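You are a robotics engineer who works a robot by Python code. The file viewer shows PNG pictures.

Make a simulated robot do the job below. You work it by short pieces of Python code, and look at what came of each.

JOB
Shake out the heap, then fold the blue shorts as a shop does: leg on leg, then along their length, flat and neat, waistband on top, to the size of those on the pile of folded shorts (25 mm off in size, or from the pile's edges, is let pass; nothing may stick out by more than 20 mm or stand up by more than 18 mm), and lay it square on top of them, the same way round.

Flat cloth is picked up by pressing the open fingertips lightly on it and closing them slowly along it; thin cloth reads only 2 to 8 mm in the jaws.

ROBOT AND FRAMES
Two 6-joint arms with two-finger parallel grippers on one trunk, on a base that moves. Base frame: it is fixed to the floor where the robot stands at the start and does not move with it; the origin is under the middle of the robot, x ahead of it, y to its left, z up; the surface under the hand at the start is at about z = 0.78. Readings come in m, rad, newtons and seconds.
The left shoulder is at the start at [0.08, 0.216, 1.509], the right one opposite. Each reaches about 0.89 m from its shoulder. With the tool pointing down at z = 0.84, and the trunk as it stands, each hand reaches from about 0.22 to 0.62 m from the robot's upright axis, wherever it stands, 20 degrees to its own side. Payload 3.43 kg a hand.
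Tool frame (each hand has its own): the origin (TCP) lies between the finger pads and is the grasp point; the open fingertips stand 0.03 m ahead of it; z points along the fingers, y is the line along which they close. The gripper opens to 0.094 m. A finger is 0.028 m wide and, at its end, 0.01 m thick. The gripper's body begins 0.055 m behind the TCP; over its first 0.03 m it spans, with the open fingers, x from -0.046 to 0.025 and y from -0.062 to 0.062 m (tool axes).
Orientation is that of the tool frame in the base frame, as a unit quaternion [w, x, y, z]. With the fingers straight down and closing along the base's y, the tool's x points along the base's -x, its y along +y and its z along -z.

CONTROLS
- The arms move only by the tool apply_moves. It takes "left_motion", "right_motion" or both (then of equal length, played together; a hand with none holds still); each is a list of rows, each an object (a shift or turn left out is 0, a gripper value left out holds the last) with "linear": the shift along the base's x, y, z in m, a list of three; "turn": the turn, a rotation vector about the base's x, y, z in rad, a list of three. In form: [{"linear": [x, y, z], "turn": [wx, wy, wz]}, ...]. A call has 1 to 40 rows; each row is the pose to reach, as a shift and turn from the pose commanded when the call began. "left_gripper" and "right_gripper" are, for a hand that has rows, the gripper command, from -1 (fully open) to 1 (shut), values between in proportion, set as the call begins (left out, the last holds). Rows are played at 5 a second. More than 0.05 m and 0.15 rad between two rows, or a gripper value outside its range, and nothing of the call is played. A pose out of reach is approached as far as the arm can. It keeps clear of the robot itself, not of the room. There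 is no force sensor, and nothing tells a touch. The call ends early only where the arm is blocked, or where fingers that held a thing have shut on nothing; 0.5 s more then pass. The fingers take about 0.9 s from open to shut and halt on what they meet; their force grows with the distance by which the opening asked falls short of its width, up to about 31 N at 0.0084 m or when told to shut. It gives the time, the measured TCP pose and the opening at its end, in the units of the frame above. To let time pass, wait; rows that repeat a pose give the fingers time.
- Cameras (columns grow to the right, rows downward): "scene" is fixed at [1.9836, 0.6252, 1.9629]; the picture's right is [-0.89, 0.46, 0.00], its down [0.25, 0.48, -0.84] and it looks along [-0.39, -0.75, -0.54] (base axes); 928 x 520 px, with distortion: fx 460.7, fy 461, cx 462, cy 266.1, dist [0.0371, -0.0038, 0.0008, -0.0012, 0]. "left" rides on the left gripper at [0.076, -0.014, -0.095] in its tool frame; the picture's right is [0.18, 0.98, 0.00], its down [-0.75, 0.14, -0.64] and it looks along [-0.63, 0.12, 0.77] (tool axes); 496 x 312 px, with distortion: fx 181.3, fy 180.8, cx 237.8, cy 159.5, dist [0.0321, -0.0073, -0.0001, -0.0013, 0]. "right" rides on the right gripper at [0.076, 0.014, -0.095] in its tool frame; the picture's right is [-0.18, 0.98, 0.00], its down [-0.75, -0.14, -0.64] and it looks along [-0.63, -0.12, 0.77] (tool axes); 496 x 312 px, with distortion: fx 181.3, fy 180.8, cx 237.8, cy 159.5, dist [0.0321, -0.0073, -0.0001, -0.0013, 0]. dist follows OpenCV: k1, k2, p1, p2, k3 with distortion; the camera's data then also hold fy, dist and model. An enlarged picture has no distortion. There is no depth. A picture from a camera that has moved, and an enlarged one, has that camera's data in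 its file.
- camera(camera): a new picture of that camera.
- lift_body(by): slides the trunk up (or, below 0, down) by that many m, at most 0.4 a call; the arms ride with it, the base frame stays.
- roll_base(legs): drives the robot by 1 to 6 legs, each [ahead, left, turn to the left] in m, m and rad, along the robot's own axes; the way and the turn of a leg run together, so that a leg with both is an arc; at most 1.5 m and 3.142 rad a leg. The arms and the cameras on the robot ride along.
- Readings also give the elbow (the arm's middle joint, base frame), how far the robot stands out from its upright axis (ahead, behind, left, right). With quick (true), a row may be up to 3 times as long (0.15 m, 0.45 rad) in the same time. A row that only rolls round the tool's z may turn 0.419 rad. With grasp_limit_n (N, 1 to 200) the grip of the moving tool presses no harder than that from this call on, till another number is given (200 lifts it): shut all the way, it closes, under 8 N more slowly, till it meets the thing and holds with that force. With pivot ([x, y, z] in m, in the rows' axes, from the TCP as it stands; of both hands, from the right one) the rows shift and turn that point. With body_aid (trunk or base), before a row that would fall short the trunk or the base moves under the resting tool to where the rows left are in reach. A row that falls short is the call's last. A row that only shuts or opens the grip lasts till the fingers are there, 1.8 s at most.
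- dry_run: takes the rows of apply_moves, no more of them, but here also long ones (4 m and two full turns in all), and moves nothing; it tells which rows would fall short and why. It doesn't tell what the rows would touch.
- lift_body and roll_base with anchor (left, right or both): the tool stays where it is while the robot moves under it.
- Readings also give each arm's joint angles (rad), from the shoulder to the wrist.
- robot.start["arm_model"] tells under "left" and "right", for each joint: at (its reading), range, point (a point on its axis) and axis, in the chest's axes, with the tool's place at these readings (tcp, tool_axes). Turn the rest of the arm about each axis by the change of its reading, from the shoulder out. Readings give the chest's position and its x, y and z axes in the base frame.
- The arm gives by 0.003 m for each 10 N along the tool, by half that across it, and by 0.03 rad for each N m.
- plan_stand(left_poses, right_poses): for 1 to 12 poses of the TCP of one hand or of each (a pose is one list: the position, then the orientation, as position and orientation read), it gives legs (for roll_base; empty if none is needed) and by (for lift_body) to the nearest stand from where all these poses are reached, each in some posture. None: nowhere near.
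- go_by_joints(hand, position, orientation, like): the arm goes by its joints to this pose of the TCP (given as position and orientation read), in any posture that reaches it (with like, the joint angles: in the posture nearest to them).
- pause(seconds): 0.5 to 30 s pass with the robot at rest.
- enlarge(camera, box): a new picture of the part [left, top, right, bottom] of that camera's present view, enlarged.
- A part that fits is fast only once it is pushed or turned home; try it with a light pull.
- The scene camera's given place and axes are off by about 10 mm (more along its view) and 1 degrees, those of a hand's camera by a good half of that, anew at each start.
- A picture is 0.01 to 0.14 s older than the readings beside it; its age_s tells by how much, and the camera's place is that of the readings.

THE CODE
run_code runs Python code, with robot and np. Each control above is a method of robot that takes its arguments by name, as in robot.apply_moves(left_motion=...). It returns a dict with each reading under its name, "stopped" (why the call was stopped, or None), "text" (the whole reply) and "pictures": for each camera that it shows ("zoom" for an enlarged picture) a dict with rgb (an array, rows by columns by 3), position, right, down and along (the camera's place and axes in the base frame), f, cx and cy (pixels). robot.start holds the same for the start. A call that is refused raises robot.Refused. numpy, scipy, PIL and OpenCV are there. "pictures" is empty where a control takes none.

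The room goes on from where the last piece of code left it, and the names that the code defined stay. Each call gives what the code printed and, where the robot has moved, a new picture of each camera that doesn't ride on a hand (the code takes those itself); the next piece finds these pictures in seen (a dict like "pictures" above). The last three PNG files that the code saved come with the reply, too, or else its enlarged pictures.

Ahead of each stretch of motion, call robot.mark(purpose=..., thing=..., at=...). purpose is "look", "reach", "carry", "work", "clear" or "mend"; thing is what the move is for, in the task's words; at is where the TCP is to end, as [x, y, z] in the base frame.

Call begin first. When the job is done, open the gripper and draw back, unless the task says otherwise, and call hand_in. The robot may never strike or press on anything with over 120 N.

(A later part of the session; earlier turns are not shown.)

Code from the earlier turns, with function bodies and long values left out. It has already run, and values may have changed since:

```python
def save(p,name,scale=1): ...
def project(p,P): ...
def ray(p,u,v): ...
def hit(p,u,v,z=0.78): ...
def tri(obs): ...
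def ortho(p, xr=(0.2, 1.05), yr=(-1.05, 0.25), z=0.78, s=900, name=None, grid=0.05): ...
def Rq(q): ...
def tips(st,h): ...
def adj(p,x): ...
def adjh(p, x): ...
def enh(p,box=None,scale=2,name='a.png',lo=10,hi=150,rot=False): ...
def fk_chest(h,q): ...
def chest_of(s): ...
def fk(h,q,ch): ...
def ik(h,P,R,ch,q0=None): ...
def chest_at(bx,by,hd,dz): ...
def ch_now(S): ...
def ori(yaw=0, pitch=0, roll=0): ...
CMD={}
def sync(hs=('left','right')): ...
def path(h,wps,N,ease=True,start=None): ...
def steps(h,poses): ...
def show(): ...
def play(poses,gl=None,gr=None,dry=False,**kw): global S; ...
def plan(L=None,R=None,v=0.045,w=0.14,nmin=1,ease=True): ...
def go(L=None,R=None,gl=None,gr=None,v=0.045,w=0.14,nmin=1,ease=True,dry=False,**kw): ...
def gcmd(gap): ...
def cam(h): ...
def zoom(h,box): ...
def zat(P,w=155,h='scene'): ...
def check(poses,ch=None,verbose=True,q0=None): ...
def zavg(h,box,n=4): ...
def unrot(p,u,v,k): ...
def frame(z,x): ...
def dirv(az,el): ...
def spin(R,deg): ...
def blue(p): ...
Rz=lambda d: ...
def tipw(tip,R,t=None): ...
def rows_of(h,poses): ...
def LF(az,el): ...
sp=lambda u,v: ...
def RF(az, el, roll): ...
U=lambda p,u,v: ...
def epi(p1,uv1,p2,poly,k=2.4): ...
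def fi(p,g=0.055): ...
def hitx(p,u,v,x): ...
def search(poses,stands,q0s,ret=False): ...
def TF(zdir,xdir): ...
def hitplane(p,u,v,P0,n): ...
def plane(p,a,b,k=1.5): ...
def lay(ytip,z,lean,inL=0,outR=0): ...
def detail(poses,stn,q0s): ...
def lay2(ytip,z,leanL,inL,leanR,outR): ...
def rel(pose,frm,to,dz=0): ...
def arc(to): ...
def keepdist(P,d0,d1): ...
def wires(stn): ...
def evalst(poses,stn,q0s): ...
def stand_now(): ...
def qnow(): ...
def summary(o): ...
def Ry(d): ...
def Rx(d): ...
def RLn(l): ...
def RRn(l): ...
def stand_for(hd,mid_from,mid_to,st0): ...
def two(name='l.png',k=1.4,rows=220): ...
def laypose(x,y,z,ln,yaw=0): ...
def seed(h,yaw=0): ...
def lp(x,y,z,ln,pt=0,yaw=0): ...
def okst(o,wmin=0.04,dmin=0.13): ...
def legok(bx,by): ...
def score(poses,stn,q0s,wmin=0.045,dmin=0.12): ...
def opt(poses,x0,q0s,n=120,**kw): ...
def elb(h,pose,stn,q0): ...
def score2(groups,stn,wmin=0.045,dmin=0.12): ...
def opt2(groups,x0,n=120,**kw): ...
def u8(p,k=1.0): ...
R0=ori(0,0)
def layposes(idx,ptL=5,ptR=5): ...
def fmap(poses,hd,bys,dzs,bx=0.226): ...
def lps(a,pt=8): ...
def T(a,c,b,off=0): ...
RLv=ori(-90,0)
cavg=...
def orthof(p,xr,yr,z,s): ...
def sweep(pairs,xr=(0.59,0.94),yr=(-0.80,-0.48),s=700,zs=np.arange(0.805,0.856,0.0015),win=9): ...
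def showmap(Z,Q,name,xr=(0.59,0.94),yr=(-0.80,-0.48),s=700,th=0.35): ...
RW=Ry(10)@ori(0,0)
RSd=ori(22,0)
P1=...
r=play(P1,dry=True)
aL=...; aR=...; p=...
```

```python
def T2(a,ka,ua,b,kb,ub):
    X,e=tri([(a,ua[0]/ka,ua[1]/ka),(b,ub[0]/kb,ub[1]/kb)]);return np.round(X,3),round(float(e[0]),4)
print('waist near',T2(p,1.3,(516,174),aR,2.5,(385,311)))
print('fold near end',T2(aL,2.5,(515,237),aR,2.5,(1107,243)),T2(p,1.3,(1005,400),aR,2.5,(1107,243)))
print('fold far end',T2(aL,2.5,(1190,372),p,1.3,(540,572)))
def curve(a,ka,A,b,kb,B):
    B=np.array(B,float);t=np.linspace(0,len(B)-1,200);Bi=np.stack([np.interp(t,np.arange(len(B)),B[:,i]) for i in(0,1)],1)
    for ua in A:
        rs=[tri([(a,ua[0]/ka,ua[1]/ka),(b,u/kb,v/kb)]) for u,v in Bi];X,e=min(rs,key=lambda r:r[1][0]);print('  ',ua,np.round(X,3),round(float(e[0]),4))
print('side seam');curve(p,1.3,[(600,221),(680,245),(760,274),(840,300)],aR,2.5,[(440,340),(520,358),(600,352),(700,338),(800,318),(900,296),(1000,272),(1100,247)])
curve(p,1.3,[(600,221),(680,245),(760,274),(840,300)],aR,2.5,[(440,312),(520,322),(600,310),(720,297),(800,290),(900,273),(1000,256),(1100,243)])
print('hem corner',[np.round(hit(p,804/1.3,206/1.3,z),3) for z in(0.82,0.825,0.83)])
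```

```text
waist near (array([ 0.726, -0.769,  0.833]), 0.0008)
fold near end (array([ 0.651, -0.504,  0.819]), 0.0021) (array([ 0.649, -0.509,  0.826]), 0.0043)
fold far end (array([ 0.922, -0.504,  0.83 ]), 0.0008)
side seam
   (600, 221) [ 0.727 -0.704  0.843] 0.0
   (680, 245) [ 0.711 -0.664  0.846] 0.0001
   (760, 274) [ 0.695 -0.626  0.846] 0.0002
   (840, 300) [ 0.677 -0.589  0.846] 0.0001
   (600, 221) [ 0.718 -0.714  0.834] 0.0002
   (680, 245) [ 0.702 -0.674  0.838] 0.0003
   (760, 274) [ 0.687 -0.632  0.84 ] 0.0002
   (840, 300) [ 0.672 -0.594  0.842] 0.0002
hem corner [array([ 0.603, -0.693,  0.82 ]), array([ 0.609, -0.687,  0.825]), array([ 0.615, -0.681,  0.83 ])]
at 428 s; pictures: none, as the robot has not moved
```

```python
P1=plan(L=[([0.76,-0.49,0.895],ori(-50,0),0.6),([0.82,-0.50,0.90],ori(-5,0),1)],R=[([0.704,-0.672,0.868],RSd,0.5),([0.704,-0.672,0.846],RSd,1)],v=0.03,w=0.14)
r=play(P1,dry=True)
if 'every row' in r['text']:
    robot.mark(purpose='work',thing='blue shorts, press side seam flat',at=[0.704,-0.672,0.846])
    play(P1,gl=gcmd(0.05))
    P2=plan(R=[([0.703,-0.67,0.882],RSd,0.25),([0.668,-0.572,0.886],RSd,0.62),([0.665,-0.566,0.865],RSd,0.8),([0.665,-0.566,0.8465],RSd,1)],v=0.03,nmin=12,ease=False)
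    print(summary(evalst({'right':P2['right'],'left':[CMD['left']]*len(P2['right'])},stand_now(),qnow())))
    r=play(P2,dry=True)
    if 'every row' in r['text']:
        robot.mark(purpose='work',thing='blue shorts, press side seam flat',at=[0.665,-0.566,0.8465])
        play(P2)
cL4=cam('left');cR4=cam('right');two(k=1.4)
```

```text
every row is in reach
left [0.8187, -0.5005, 0.9004] err [-0.0013 -0.0005  0.0004] 0.001 gap 0.0496 q [-0.173, 0.515, 0.0, 1.114, 0.002, -1.628, 0.555] el [0.564, -0.31, 1.124]
right [0.7041, -0.6725, 0.85] err [ 0.0001 -0.0005  0.004 ] 0.008 gap 0.0499 q [-0.262, 0.482, 0.0, 1.011, 0.007, -1.487, -0.585] el [0.396, -0.61, 1.117]
t 431.8 stopped None base [0.2256, -0.3412, -0.47] chest z 1.4207
{'e': 0.0, 'm': 0.31, 'w': 0.111, 'z': 1.09, 'd': 0.15}
every row is in reach
left [0.8188, -0.5005, 0.9005] err [-0.0012 -0.0005  0.0005] 0.002 gap 0.0496 q [-0.173, 0.517, 0.0, 1.112, 0.002, -1.628, 0.553] el [0.564, -0.31, 1.124]
right [0.6648, -0.5665, 0.8503] err [-0.0002 -0.0005  0.0038] 0.008 gap 0.0502 q [-0.471, 0.311, 0.0, 1.274, 0.002, -1.58, -0.375] el [0.346, -0.568, 1.087]
t 434.9 stopped None base [0.2256, -0.3412, -0.47] chest z 1.4208
at 435 s; pictures: scene, l.png
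```

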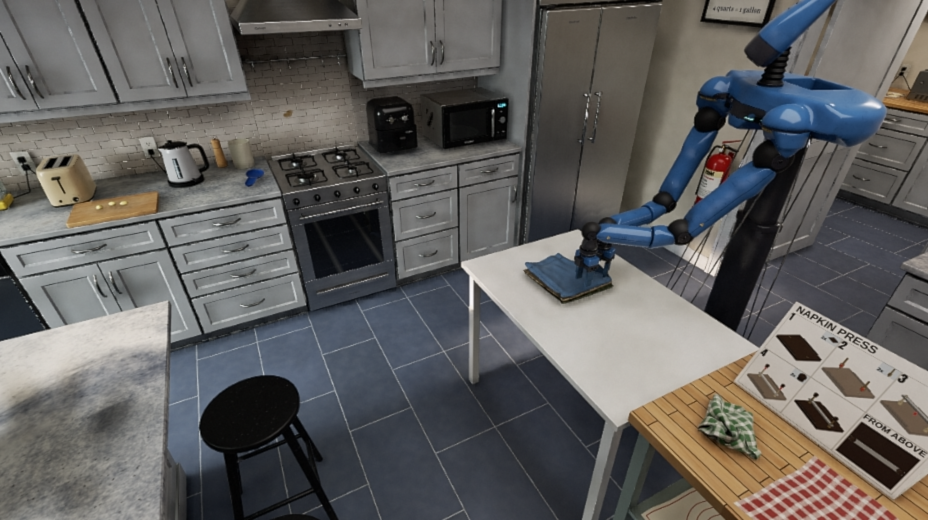

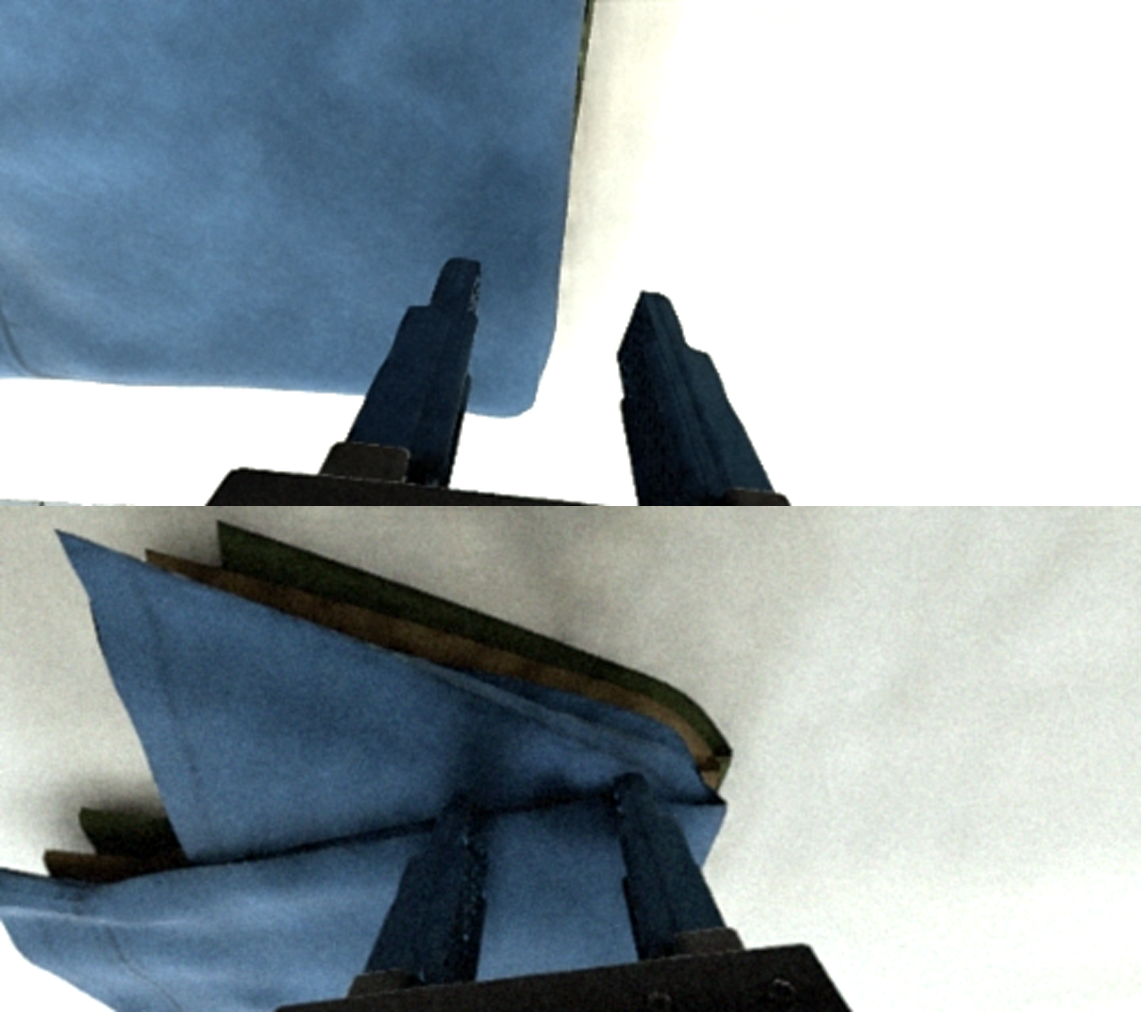

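```python
stP=(0.224,-0.575,-0.6,stand_now()[3])
pp={'left':[([0.906,y,0.845],R0) for y in(-0.735,-0.64,-0.555)]}
pp={'left':[(np.array(a),b) for a,b in pp['left']]}
check(pp,chest_at(*stP));print(summary(evalst(pp,stP,qnow())))
robot.mark(purpose='reach',thing='blue shorts, centre fold',at=[0.906,-0.735,0.885])
P1=plan(R=[([0.664,-0.566,0.885],RSd,0.4),([0.63,-0.58,0.925],ori(10,5),1)],L=[([0.855,-0.45,0.90],ori(7,0),1)],v=0.025)
r=play(P1,dry=True)
if 'every row' in r['text']:
    play(P1)
    aR=cavg('right');enh(aR,scale=2.5,name='r.png',lo=0,hi=170)
    p=zat([0.78,-0.63,0.83],w=130);enh(p,scale=1.3,name='s.png',lo=0,hi=190)
```

```text
left N 3 err 0.0000 margin 0.30 dq 0.54 qmin [ 0.07  0.46  0.    0.34 -0.   -1.5   0.22] qmax [ 0.38  0.84  0.    1.04 -0.   -1.18  0.53] elbow zmin 1.11
{'e': 0.0, 'm': 0.04, 'w': 0.204, 'z': 1.11, 'd': None}
every row is in reach
left [0.8549, -0.4514, 0.8999] err [-0.0001 -0.0014 -0.0001] 0.007 gap 0.0496 q [-0.059, 0.525, 0.0, 1.098, -0.003, -1.625, 0.648] el [0.579, -0.291, 1.126]
right [0.6292, -0.581, 0.9252] err [-0.0008 -0.001   0.0002] 0.005 gap 0.0502 q [-0.429, 0.169, 0.0, 1.705, 0.023, -1.791, -0.206] el [0.298, -0.573, 1.07]
t 436.4 stopped None base [0.2256, -0.3412, -0.47] chest z 1.4207
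at 436 s; pictures: scene, r.png, s.png
```

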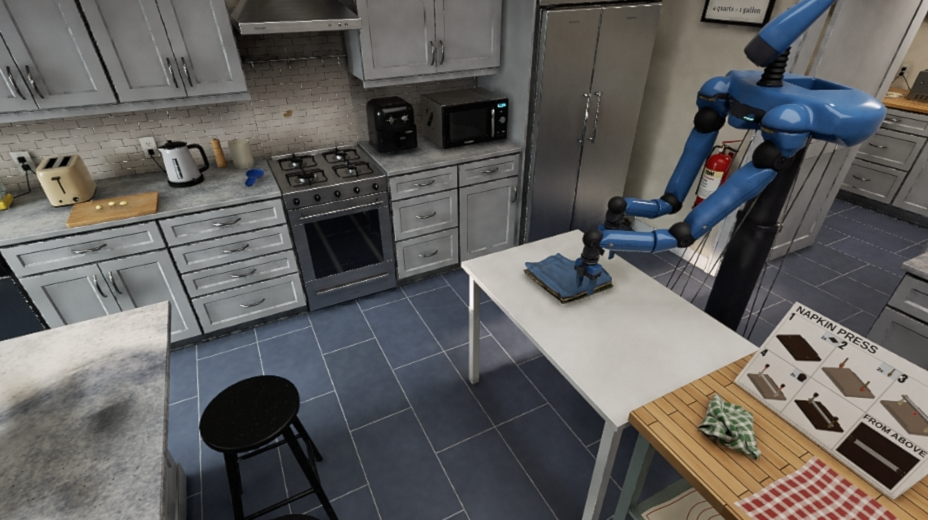

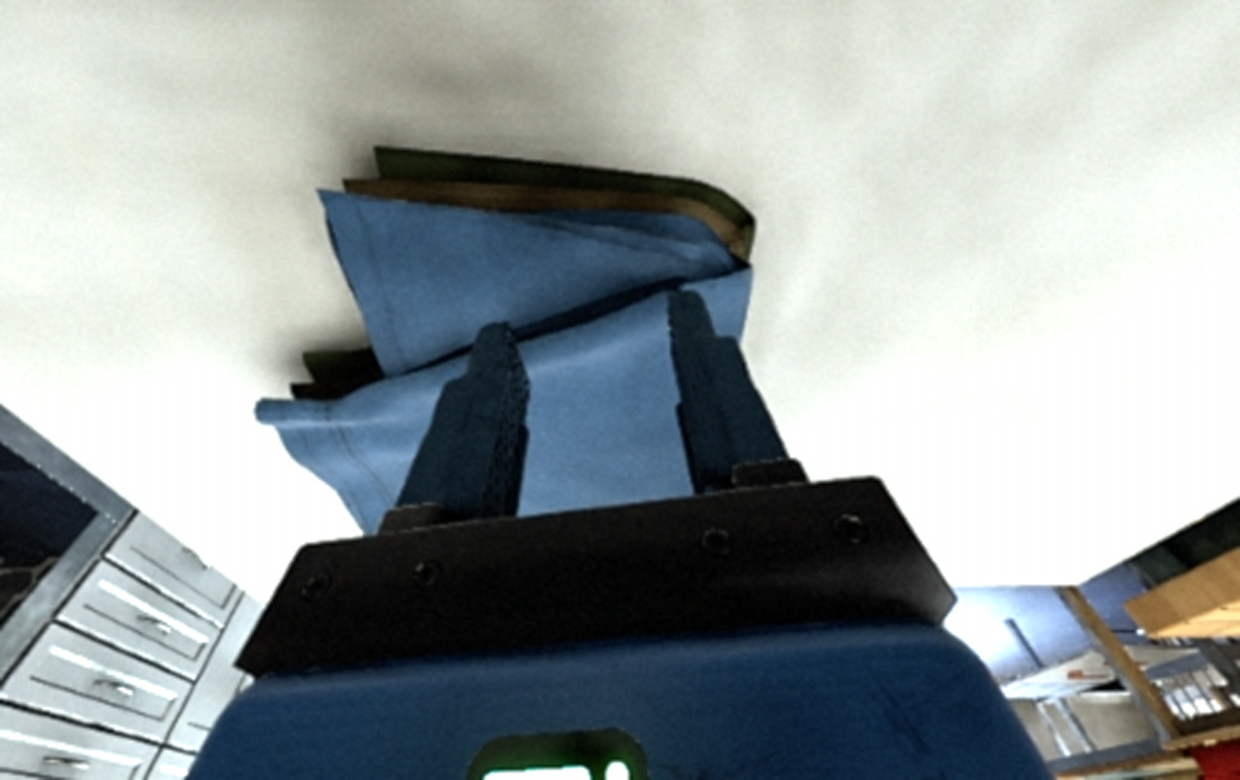

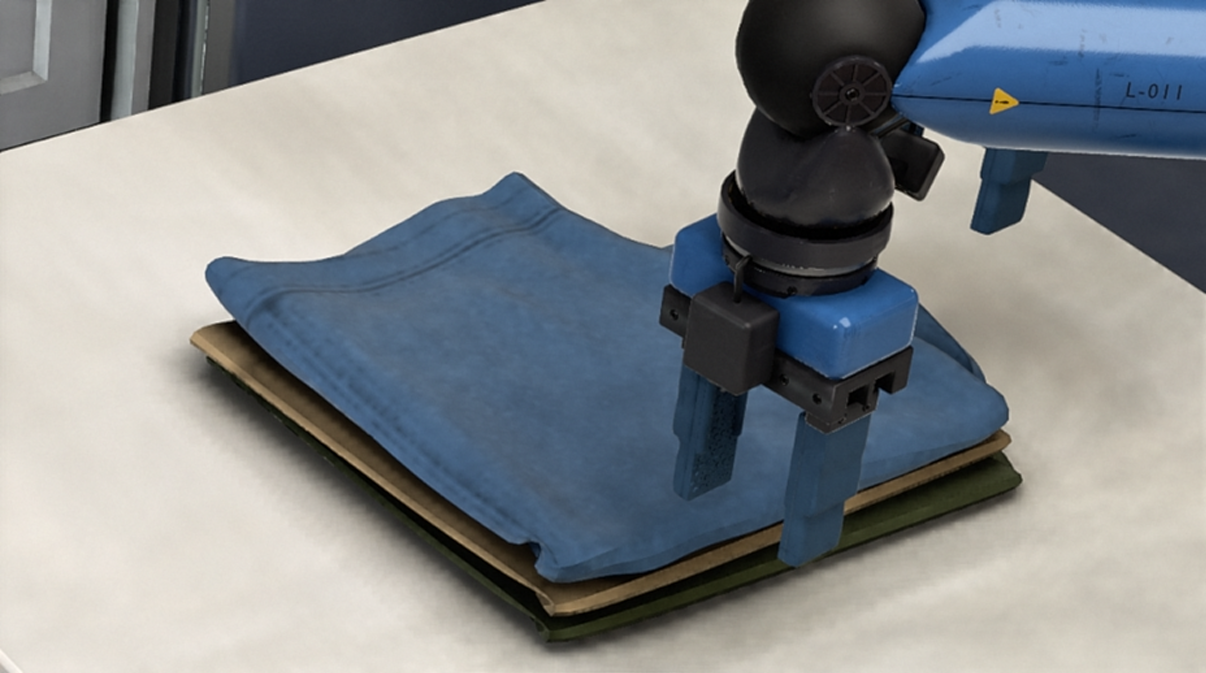

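```python
stP=(0.224,-0.60,-0.66,stand_now()[3])
check(pp,chest_at(*stP))
print('ride',{h:np.round(rel(CMD[h],stand_now(),stP)[0],3) for h in CMD})
robot.mark(purpose='reach',thing='blue shorts, centre fold',at=[0.906,-0.735,0.89])
S=robot.roll_base(legs=[arc(stP[:3])]);sync();show()
P1=plan(L=[([0.905,-0.735,0.89],R0)],v=0.025)
r=play(P1,dry=True)
if 'every row' in r['text']:
    play(P1,gl=gcmd(0.04))
    aL=cavg('left');enh(aL,scale=2.5,name='l.png',lo=0,hi=190)
    p=zat([0.78,-0.63,0.83],w=130);enh(p,scale=1.3,name='s.png',lo=0,hi=190)
    ortho(u8(aL,1.2),xr=(0.8,0.96),yr=(-0.84,-0.48),z=0.828,s=3000,name='o.png',grid=0.02)
```

```text
left N 3 err 0.0000 margin 0.48 dq 0.28 qmin [ 0.18  0.41  0.    0.72 -0.   -1.53  0.16] qmax [ 0.5   0.64  0.    1.12 -0.   -1.37  0.48] elbow zmin 1.10
ride {'left': array([ 0.822, -0.826,  0.9  ]), 'right': array([ 0.576, -0.911,  0.925])}
left [0.8189, -0.8312, 0.8999] err [0. 0. 0.] 0.0 gap 0.0496 q [-0.059, 0.524, 0.0, 1.101, -0.005, -1.627, 0.646] el [0.579, -0.62, 1.125]
right [0.5731, -0.9159, 0.9248] err [0. 0. 0.] 0.0 gap 0.0502 q [-0.429, 0.171, 0.0, 1.703, 0.023, -1.791, -0.208] el [0.249, -0.843, 1.07]
t 438.8 stopped None base [0.2225, -0.6002, -0.658] chest z 1.4206
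every row is in reach
left [0.9053, -0.7335, 0.8907] err [0.0003 0.0015 0.0007] 0.004 gap 0.0397 q [0.18, 0.59, 0.0, 0.958, 0.002, -1.548, 0.482] el [0.624, -0.587, 1.14]
right [0.5734, -0.9142, 0.9253] err [0.0003 0.0017 0.0005] 0.002 gap 0.0502 q [-0.429, 0.171, 0.0, 1.703, 0.023, -1.791, -0.208] el [0.25, -0.843, 1.07]
t 440.7 stopped None base [0.2225, -0.5999, -0.658] chest z 1.4207
at 441 s; pictures: scene, l.png, s.png, o.png
```

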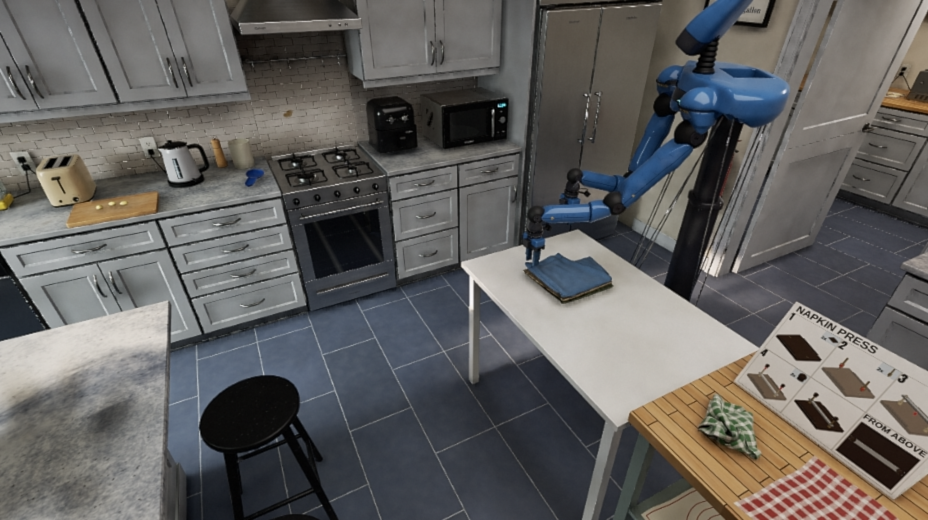

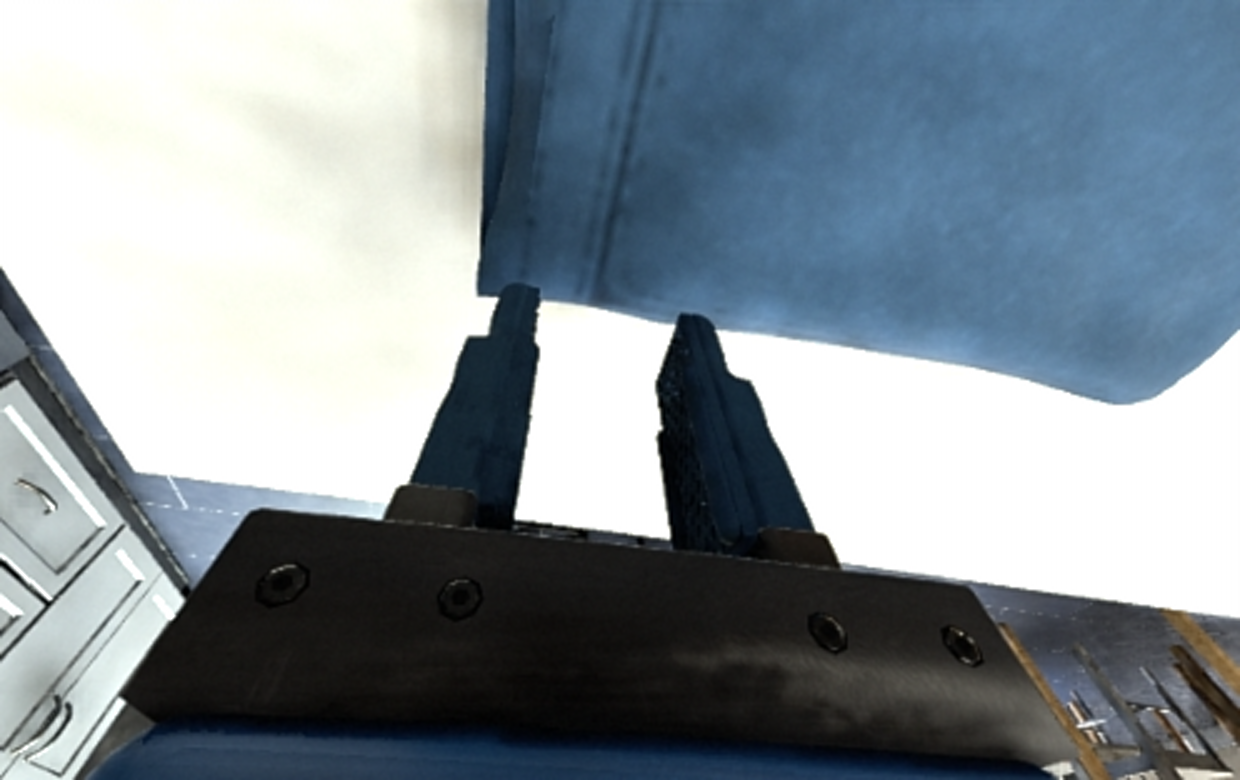

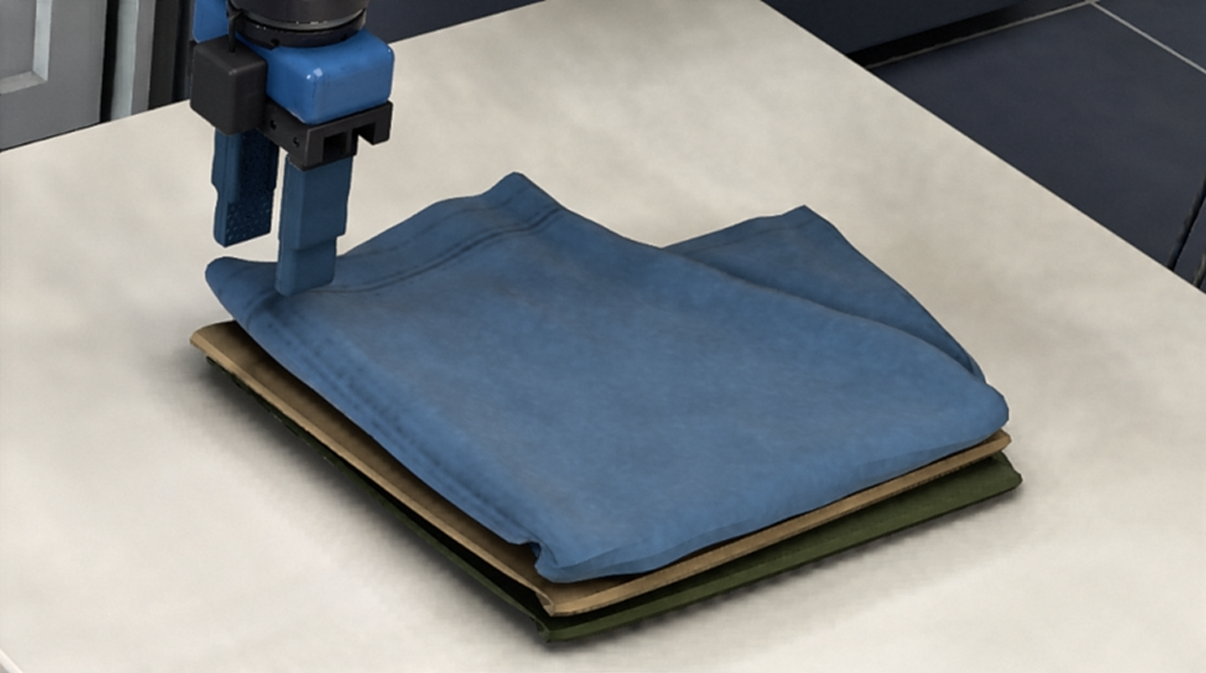

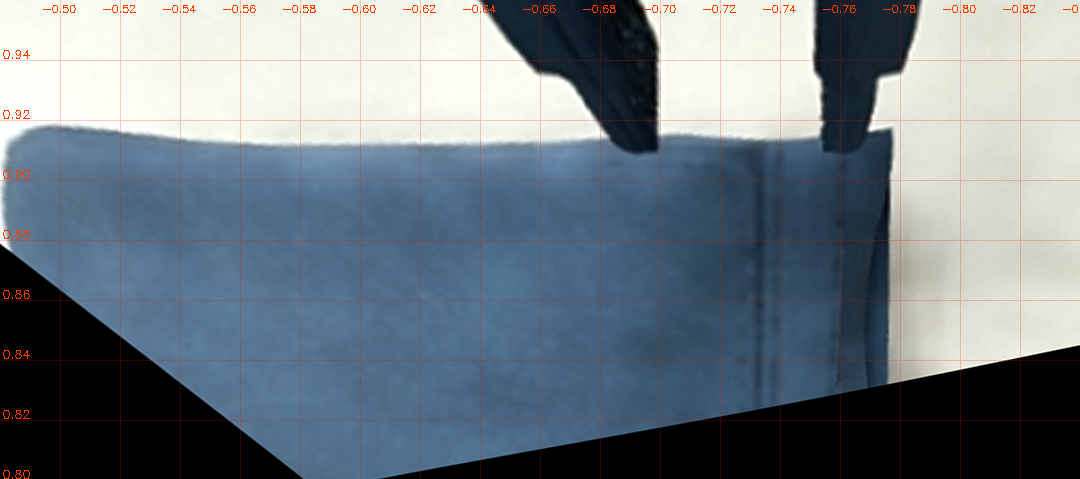

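```python
import inspect
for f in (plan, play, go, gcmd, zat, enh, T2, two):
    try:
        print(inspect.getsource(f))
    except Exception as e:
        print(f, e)
print(CMD)
show()
p=zat([0.78,-0.63,0.83],w=130)
```

```text
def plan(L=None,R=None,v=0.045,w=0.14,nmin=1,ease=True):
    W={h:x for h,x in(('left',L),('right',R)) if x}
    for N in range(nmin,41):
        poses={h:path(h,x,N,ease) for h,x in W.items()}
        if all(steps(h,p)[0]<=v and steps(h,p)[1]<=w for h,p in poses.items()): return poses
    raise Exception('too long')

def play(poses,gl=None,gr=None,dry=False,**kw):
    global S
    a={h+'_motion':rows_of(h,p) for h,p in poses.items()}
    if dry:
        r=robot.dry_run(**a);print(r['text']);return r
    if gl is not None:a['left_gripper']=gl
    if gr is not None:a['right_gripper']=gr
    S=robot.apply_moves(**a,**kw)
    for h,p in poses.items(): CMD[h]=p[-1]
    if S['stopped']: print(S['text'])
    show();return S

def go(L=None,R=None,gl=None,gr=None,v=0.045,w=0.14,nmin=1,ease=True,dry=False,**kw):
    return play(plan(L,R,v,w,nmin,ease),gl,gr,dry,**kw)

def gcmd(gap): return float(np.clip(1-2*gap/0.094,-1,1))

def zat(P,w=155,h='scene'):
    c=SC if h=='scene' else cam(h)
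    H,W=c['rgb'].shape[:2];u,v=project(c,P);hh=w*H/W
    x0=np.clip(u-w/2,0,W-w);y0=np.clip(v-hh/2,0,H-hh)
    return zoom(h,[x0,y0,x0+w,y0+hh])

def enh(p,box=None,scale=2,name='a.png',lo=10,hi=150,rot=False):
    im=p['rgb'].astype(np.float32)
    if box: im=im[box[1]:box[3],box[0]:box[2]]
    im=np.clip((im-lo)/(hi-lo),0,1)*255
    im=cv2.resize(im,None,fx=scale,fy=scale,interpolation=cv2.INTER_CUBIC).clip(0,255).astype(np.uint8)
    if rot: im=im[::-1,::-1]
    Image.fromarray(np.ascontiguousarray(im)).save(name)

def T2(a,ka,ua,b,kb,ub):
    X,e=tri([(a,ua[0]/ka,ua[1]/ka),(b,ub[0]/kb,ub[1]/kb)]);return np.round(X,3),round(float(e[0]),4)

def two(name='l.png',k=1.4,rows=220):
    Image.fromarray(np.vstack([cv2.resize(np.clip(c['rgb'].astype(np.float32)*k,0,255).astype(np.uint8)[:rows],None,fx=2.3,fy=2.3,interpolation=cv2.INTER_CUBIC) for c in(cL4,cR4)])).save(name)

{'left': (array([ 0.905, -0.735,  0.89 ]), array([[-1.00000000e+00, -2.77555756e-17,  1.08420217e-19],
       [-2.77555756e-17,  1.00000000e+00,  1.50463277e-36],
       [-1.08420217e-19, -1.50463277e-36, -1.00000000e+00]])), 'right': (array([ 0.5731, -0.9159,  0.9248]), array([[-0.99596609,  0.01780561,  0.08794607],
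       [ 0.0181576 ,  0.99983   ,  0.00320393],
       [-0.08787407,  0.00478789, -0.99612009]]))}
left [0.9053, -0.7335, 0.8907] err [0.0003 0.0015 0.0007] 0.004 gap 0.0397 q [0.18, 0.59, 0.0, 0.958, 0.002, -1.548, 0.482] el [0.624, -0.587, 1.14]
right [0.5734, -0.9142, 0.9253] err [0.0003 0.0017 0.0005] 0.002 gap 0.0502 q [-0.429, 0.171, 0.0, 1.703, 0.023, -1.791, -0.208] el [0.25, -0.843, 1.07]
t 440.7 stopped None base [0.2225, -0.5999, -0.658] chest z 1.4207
at 441 s; pictures: 749_zoom.png
```

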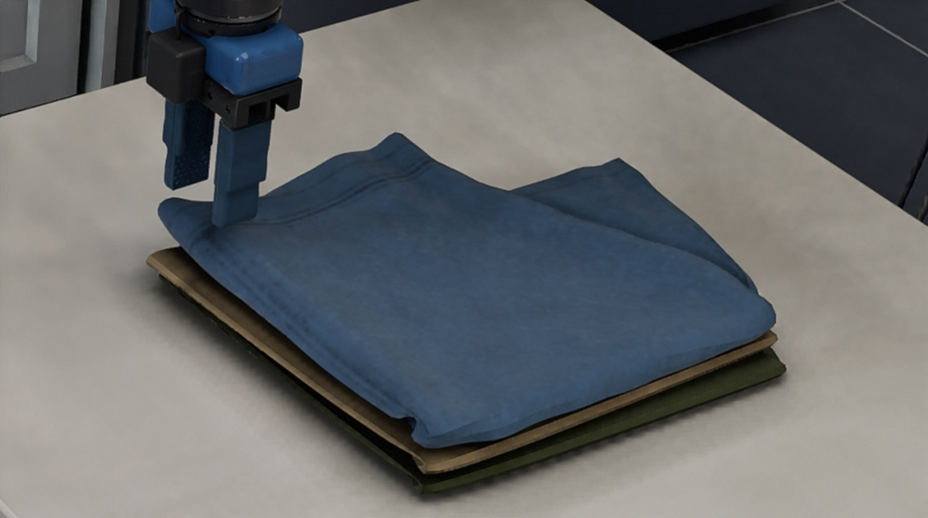

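```python
robot.mark(purpose="work",thing="blue shorts: press the centre fold flat",at=[0.905,-0.735,0.842])
P=plan(L=[([0.905,-0.735,0.842],R0)],v=0.012,nmin=5)
r=play(P,dry=True)
if 'every row' in r['text']:
    play(P)
    p=zat([0.78,-0.63,0.83],w=130)
```

```text
every row is in reach
left [0.9058, -0.7336, 0.8477] err [0.0008 0.0014 0.0057] 0.009 gap 0.0394 q [0.182, 0.641, 0.0, 0.726, 0.003, -1.361, 0.48] el [0.637, -0.593, 1.153]
right [0.5722, -0.9136, 0.9259] err [-0.0009  0.0023  0.0011] 0.003 gap 0.0502 q [-0.429, 0.171, 0.0, 1.703, 0.023, -1.789, -0.208] el [0.25, -0.843, 1.07]
t 442.0 stopped None base [0.2225, -0.5999, -0.658] chest z 1.4208
at 442 s; pictures: scene, 752_zoom.png
```

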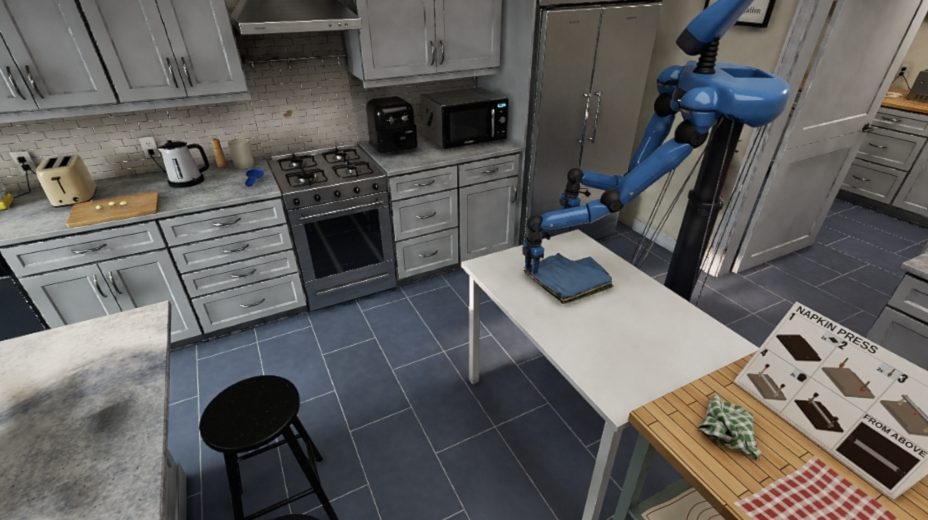

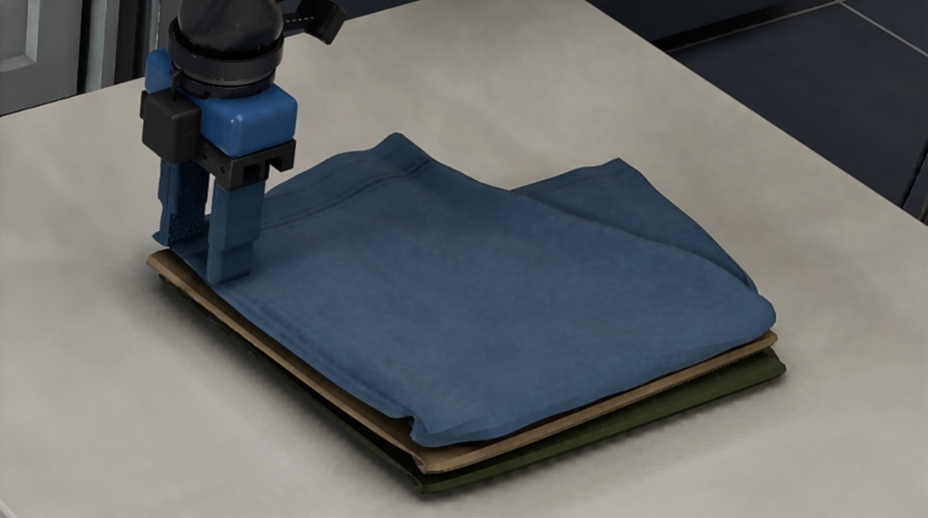

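```python
robot.mark(purpose="work",thing="blue shorts: press the centre fold flat",at=[0.905,-0.64,0.88])
P=plan(L=[([0.905,-0.733,0.878],R0),([0.905,-0.69,0.888],R0),([0.903,-0.64,0.88],R0)],v=0.03,nmin=6)
r=play(P,dry=True)
if 'every row' in r['text']:
    play(P)
    p=zat([0.78,-0.63,0.83],w=130)
    cL4=cavg('left') if 'cavg' in globals() else cam('left')
    cR4=cavg('right')
    two('l.png',rows=312)
```

```text
every row is in reach
left [0.9025, -0.6386, 0.8808] err [-0.0005  0.0014  0.0008] 0.004 gap 0.0397 q [0.342, 0.449, 0.0, 1.162, 0.002, -1.611, 0.319] el [0.599, -0.539, 1.11]
right [0.5735, -0.914, 0.9253] err [0.0004 0.0019 0.0005] 0.002 gap 0.0502 q [-0.429, 0.171, 0.0, 1.703, 0.023, -1.791, -0.208] el [0.25, -0.843, 1.07]
t 444.4 stopped None base [0.2225, -0.5999, -0.658] chest z 1.4207
at 444 s; pictures: scene, l.png
```

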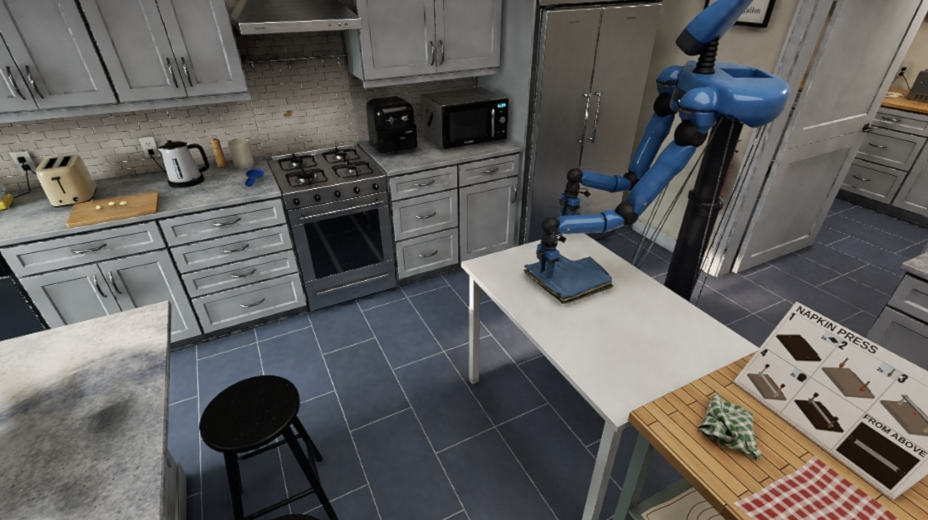

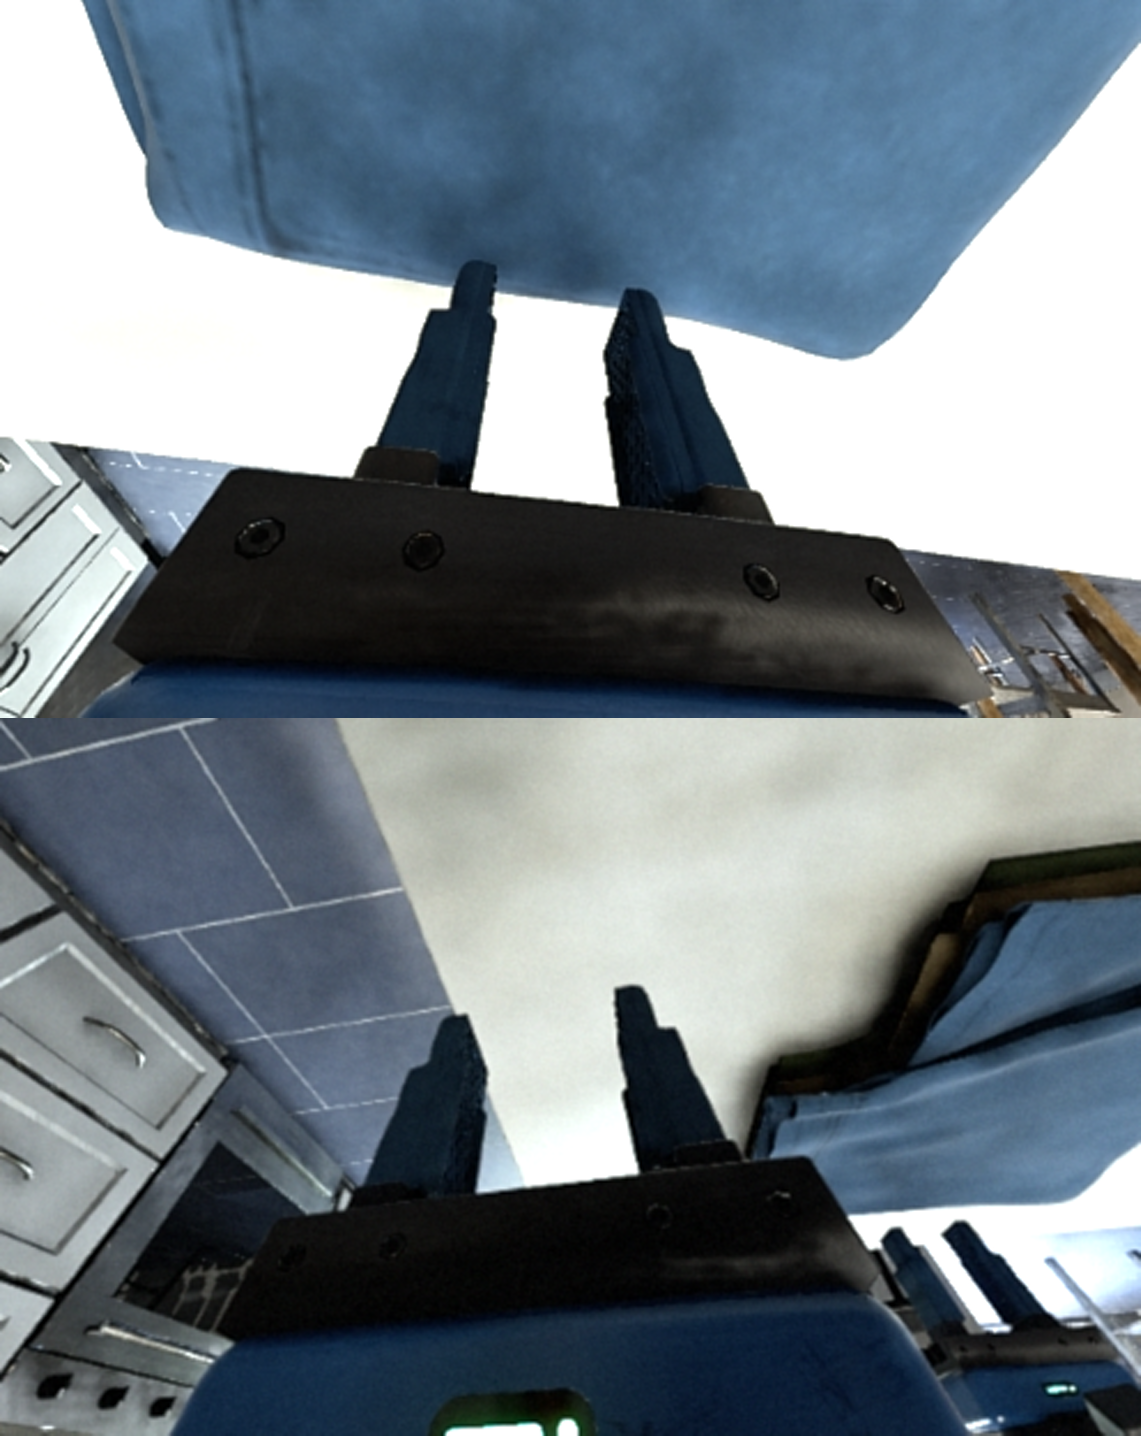

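```python
p=zat([0.78,-0.63,0.83],w=130)
```

```text
at 444 s; pictures: 768_zoom.png
```

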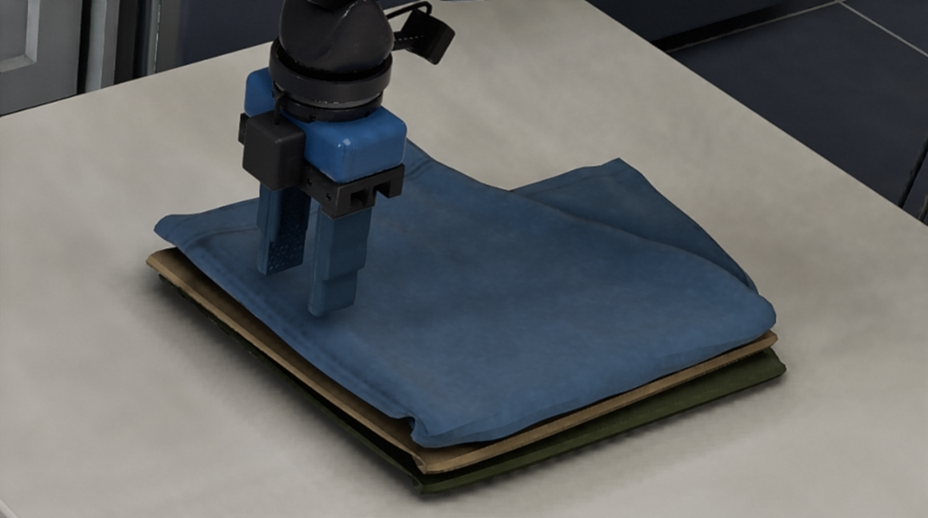

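```python
robot.mark(purpose="work",thing="blue shorts: press the centre fold flat",at=[0.903,-0.64,0.844])
P=plan(L=[([0.903,-0.64,0.844],R0)],v=0.012,nmin=4)
r=play(P,dry=True)
if 'every row' in r['text']:
    play(P)
    p=zat([0.78,-0.63,0.83],w=130)
    robot.mark(purpose="work",thing="blue shorts: press the centre fold flat",at=[0.90,-0.555,0.88])
    P=plan(L=[([0.903,-0.638,0.876],R0),([0.902,-0.597,0.886],R0),([0.90,-0.555,0.88],R0)],v=0.03,nmin=6)
    r=play(P,dry=True)
    if 'every row' in r['text']:
        play(P)
        p=zat([0.78,-0.63,0.83],w=130)
```

```text
every row is in reach
left [0.9027, -0.6389, 0.848] err [-0.0003  0.0011  0.004 ] 0.005 gap 0.0397 q [0.342, 0.469, 0.0, 1.023, 0.002, -1.491, 0.319] el [0.605, -0.541, 1.114]
right [0.5724, -0.9139, 0.9257] err [-0.0007  0.002   0.0009] 0.003 gap 0.0502 q [-0.429, 0.171, 0.0, 1.703, 0.023, -1.789, -0.208] el [0.25, -0.843, 1.07]
t 445.6 stopped None base [0.2225, -0.5999, -0.658] chest z 1.4208
every row is in reach
left [0.8999, -0.5531, 0.8802] err [-0.0001  0.0019  0.0002] 0.006 gap 0.0397 q [0.508, 0.375, 0.0, 1.274, 0.003, -1.649, 0.154] el [0.584, -0.505, 1.097]
right [0.5734, -0.9139, 0.9254] err [0.0003 0.002  0.0006] 0.002 gap 0.0502 q [-0.429, 0.171, 0.0, 1.703, 0.023, -1.791, -0.208] el [0.25, -0.843, 1.07]
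t 447.2 stopped None base [0.2225, -0.5999, -0.658] chest z 1.4207
at 447 s; pictures: scene, 771_zoom.png, 774_zoom.png
```

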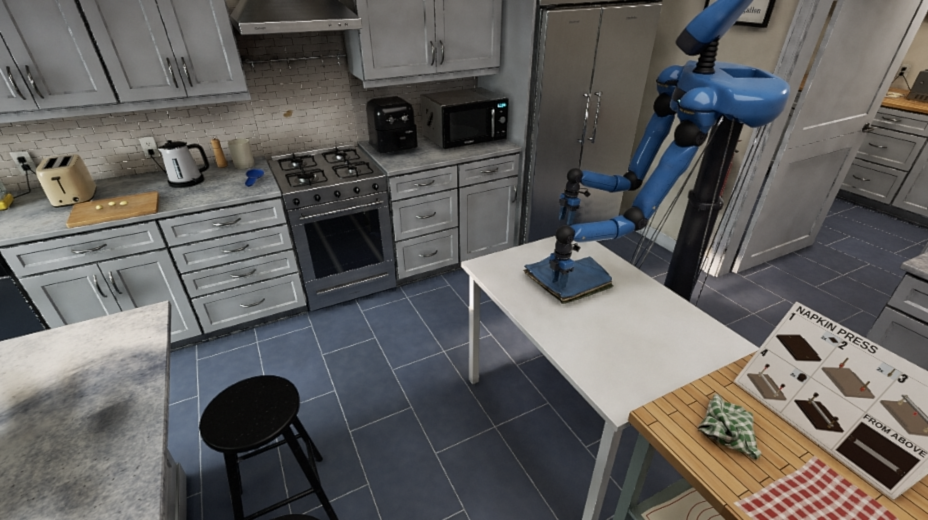

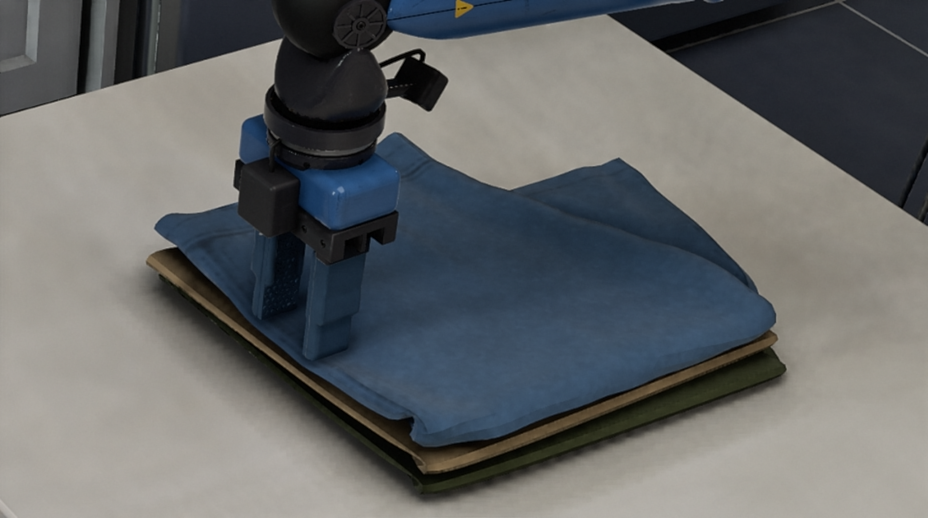

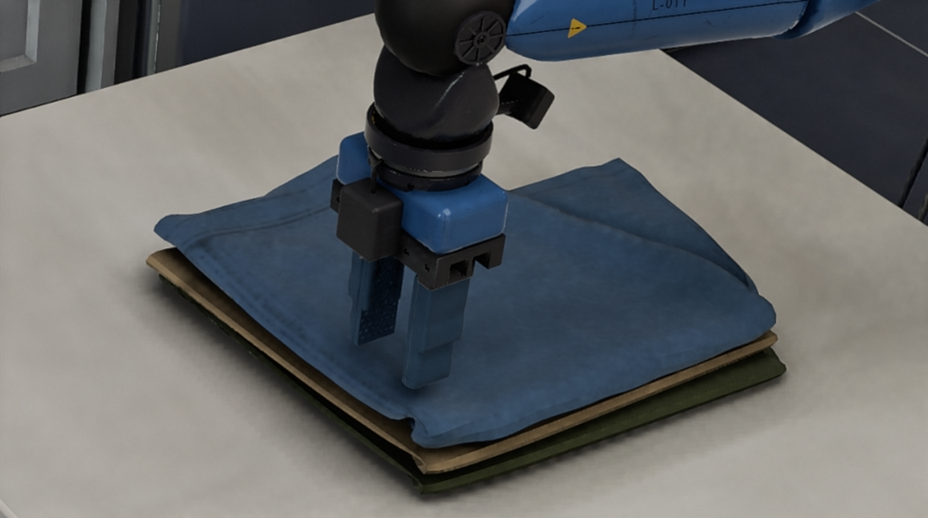

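```python
robot.mark(purpose="work",thing="blue shorts: press the centre fold flat",at=[0.90,-0.553,0.846])
P=plan(L=[([0.90,-0.553,0.846],R0)],v=0.012,nmin=4)
r=play(P,dry=True)
if 'every row' in r['text']:
    play(P)
    p=zat([0.78,-0.63,0.83],w=130)
    robot.mark(purpose="clear",thing="blue shorts",at=[0.86,-0.57,0.96])
    P=plan(L=[([0.90,-0.553,0.885],R0),([0.86,-0.57,0.96],R0)],v=0.035,nmin=5)
    r=play(P,dry=True)
    if 'every row' in r['text']:
        play(P)
        p=zat([0.78,-0.63,0.83],w=130)
```

```text
every row is in reach
left [0.9001, -0.5517, 0.8511] err [0.0001 0.0013 0.0051] 0.006 gap 0.0397 q [0.51, 0.387, 0.0, 1.162, -0.002, -1.546, 0.152] el [0.587, -0.505, 1.099]
right [0.5722, -0.914, 0.9257] err [-0.0009  0.0019  0.0009] 0.003 gap 0.0502 q [-0.429, 0.171, 0.0, 1.703, 0.023, -1.789, -0.208] el [0.25, -0.843, 1.07]
t 448.4 stopped None base [0.2225, -0.5999, -0.658] chest z 1.4208
every row is in reach
left [0.8598, -0.5688, 0.9602] err [-0.0002  0.0012  0.0002] 0.004 gap 0.0397 q [0.461, 0.295, 0.0, 1.648, 0.002, -1.943, 0.202] el [0.556, -0.507, 1.085]
right [0.5737, -0.9139, 0.9253] err [0.0006 0.002  0.0005] 0.002 gap 0.0502 q [-0.429, 0.171, 0.0, 1.705, 0.023, -1.791, -0.208] el [0.25, -0.843, 1.07]
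t 450.0 stopped None base [0.2225, -0.5999, -0.658] chest z 1.4207
at 450 s; pictures: scene, 778_zoom.png, 781_zoom.png
```

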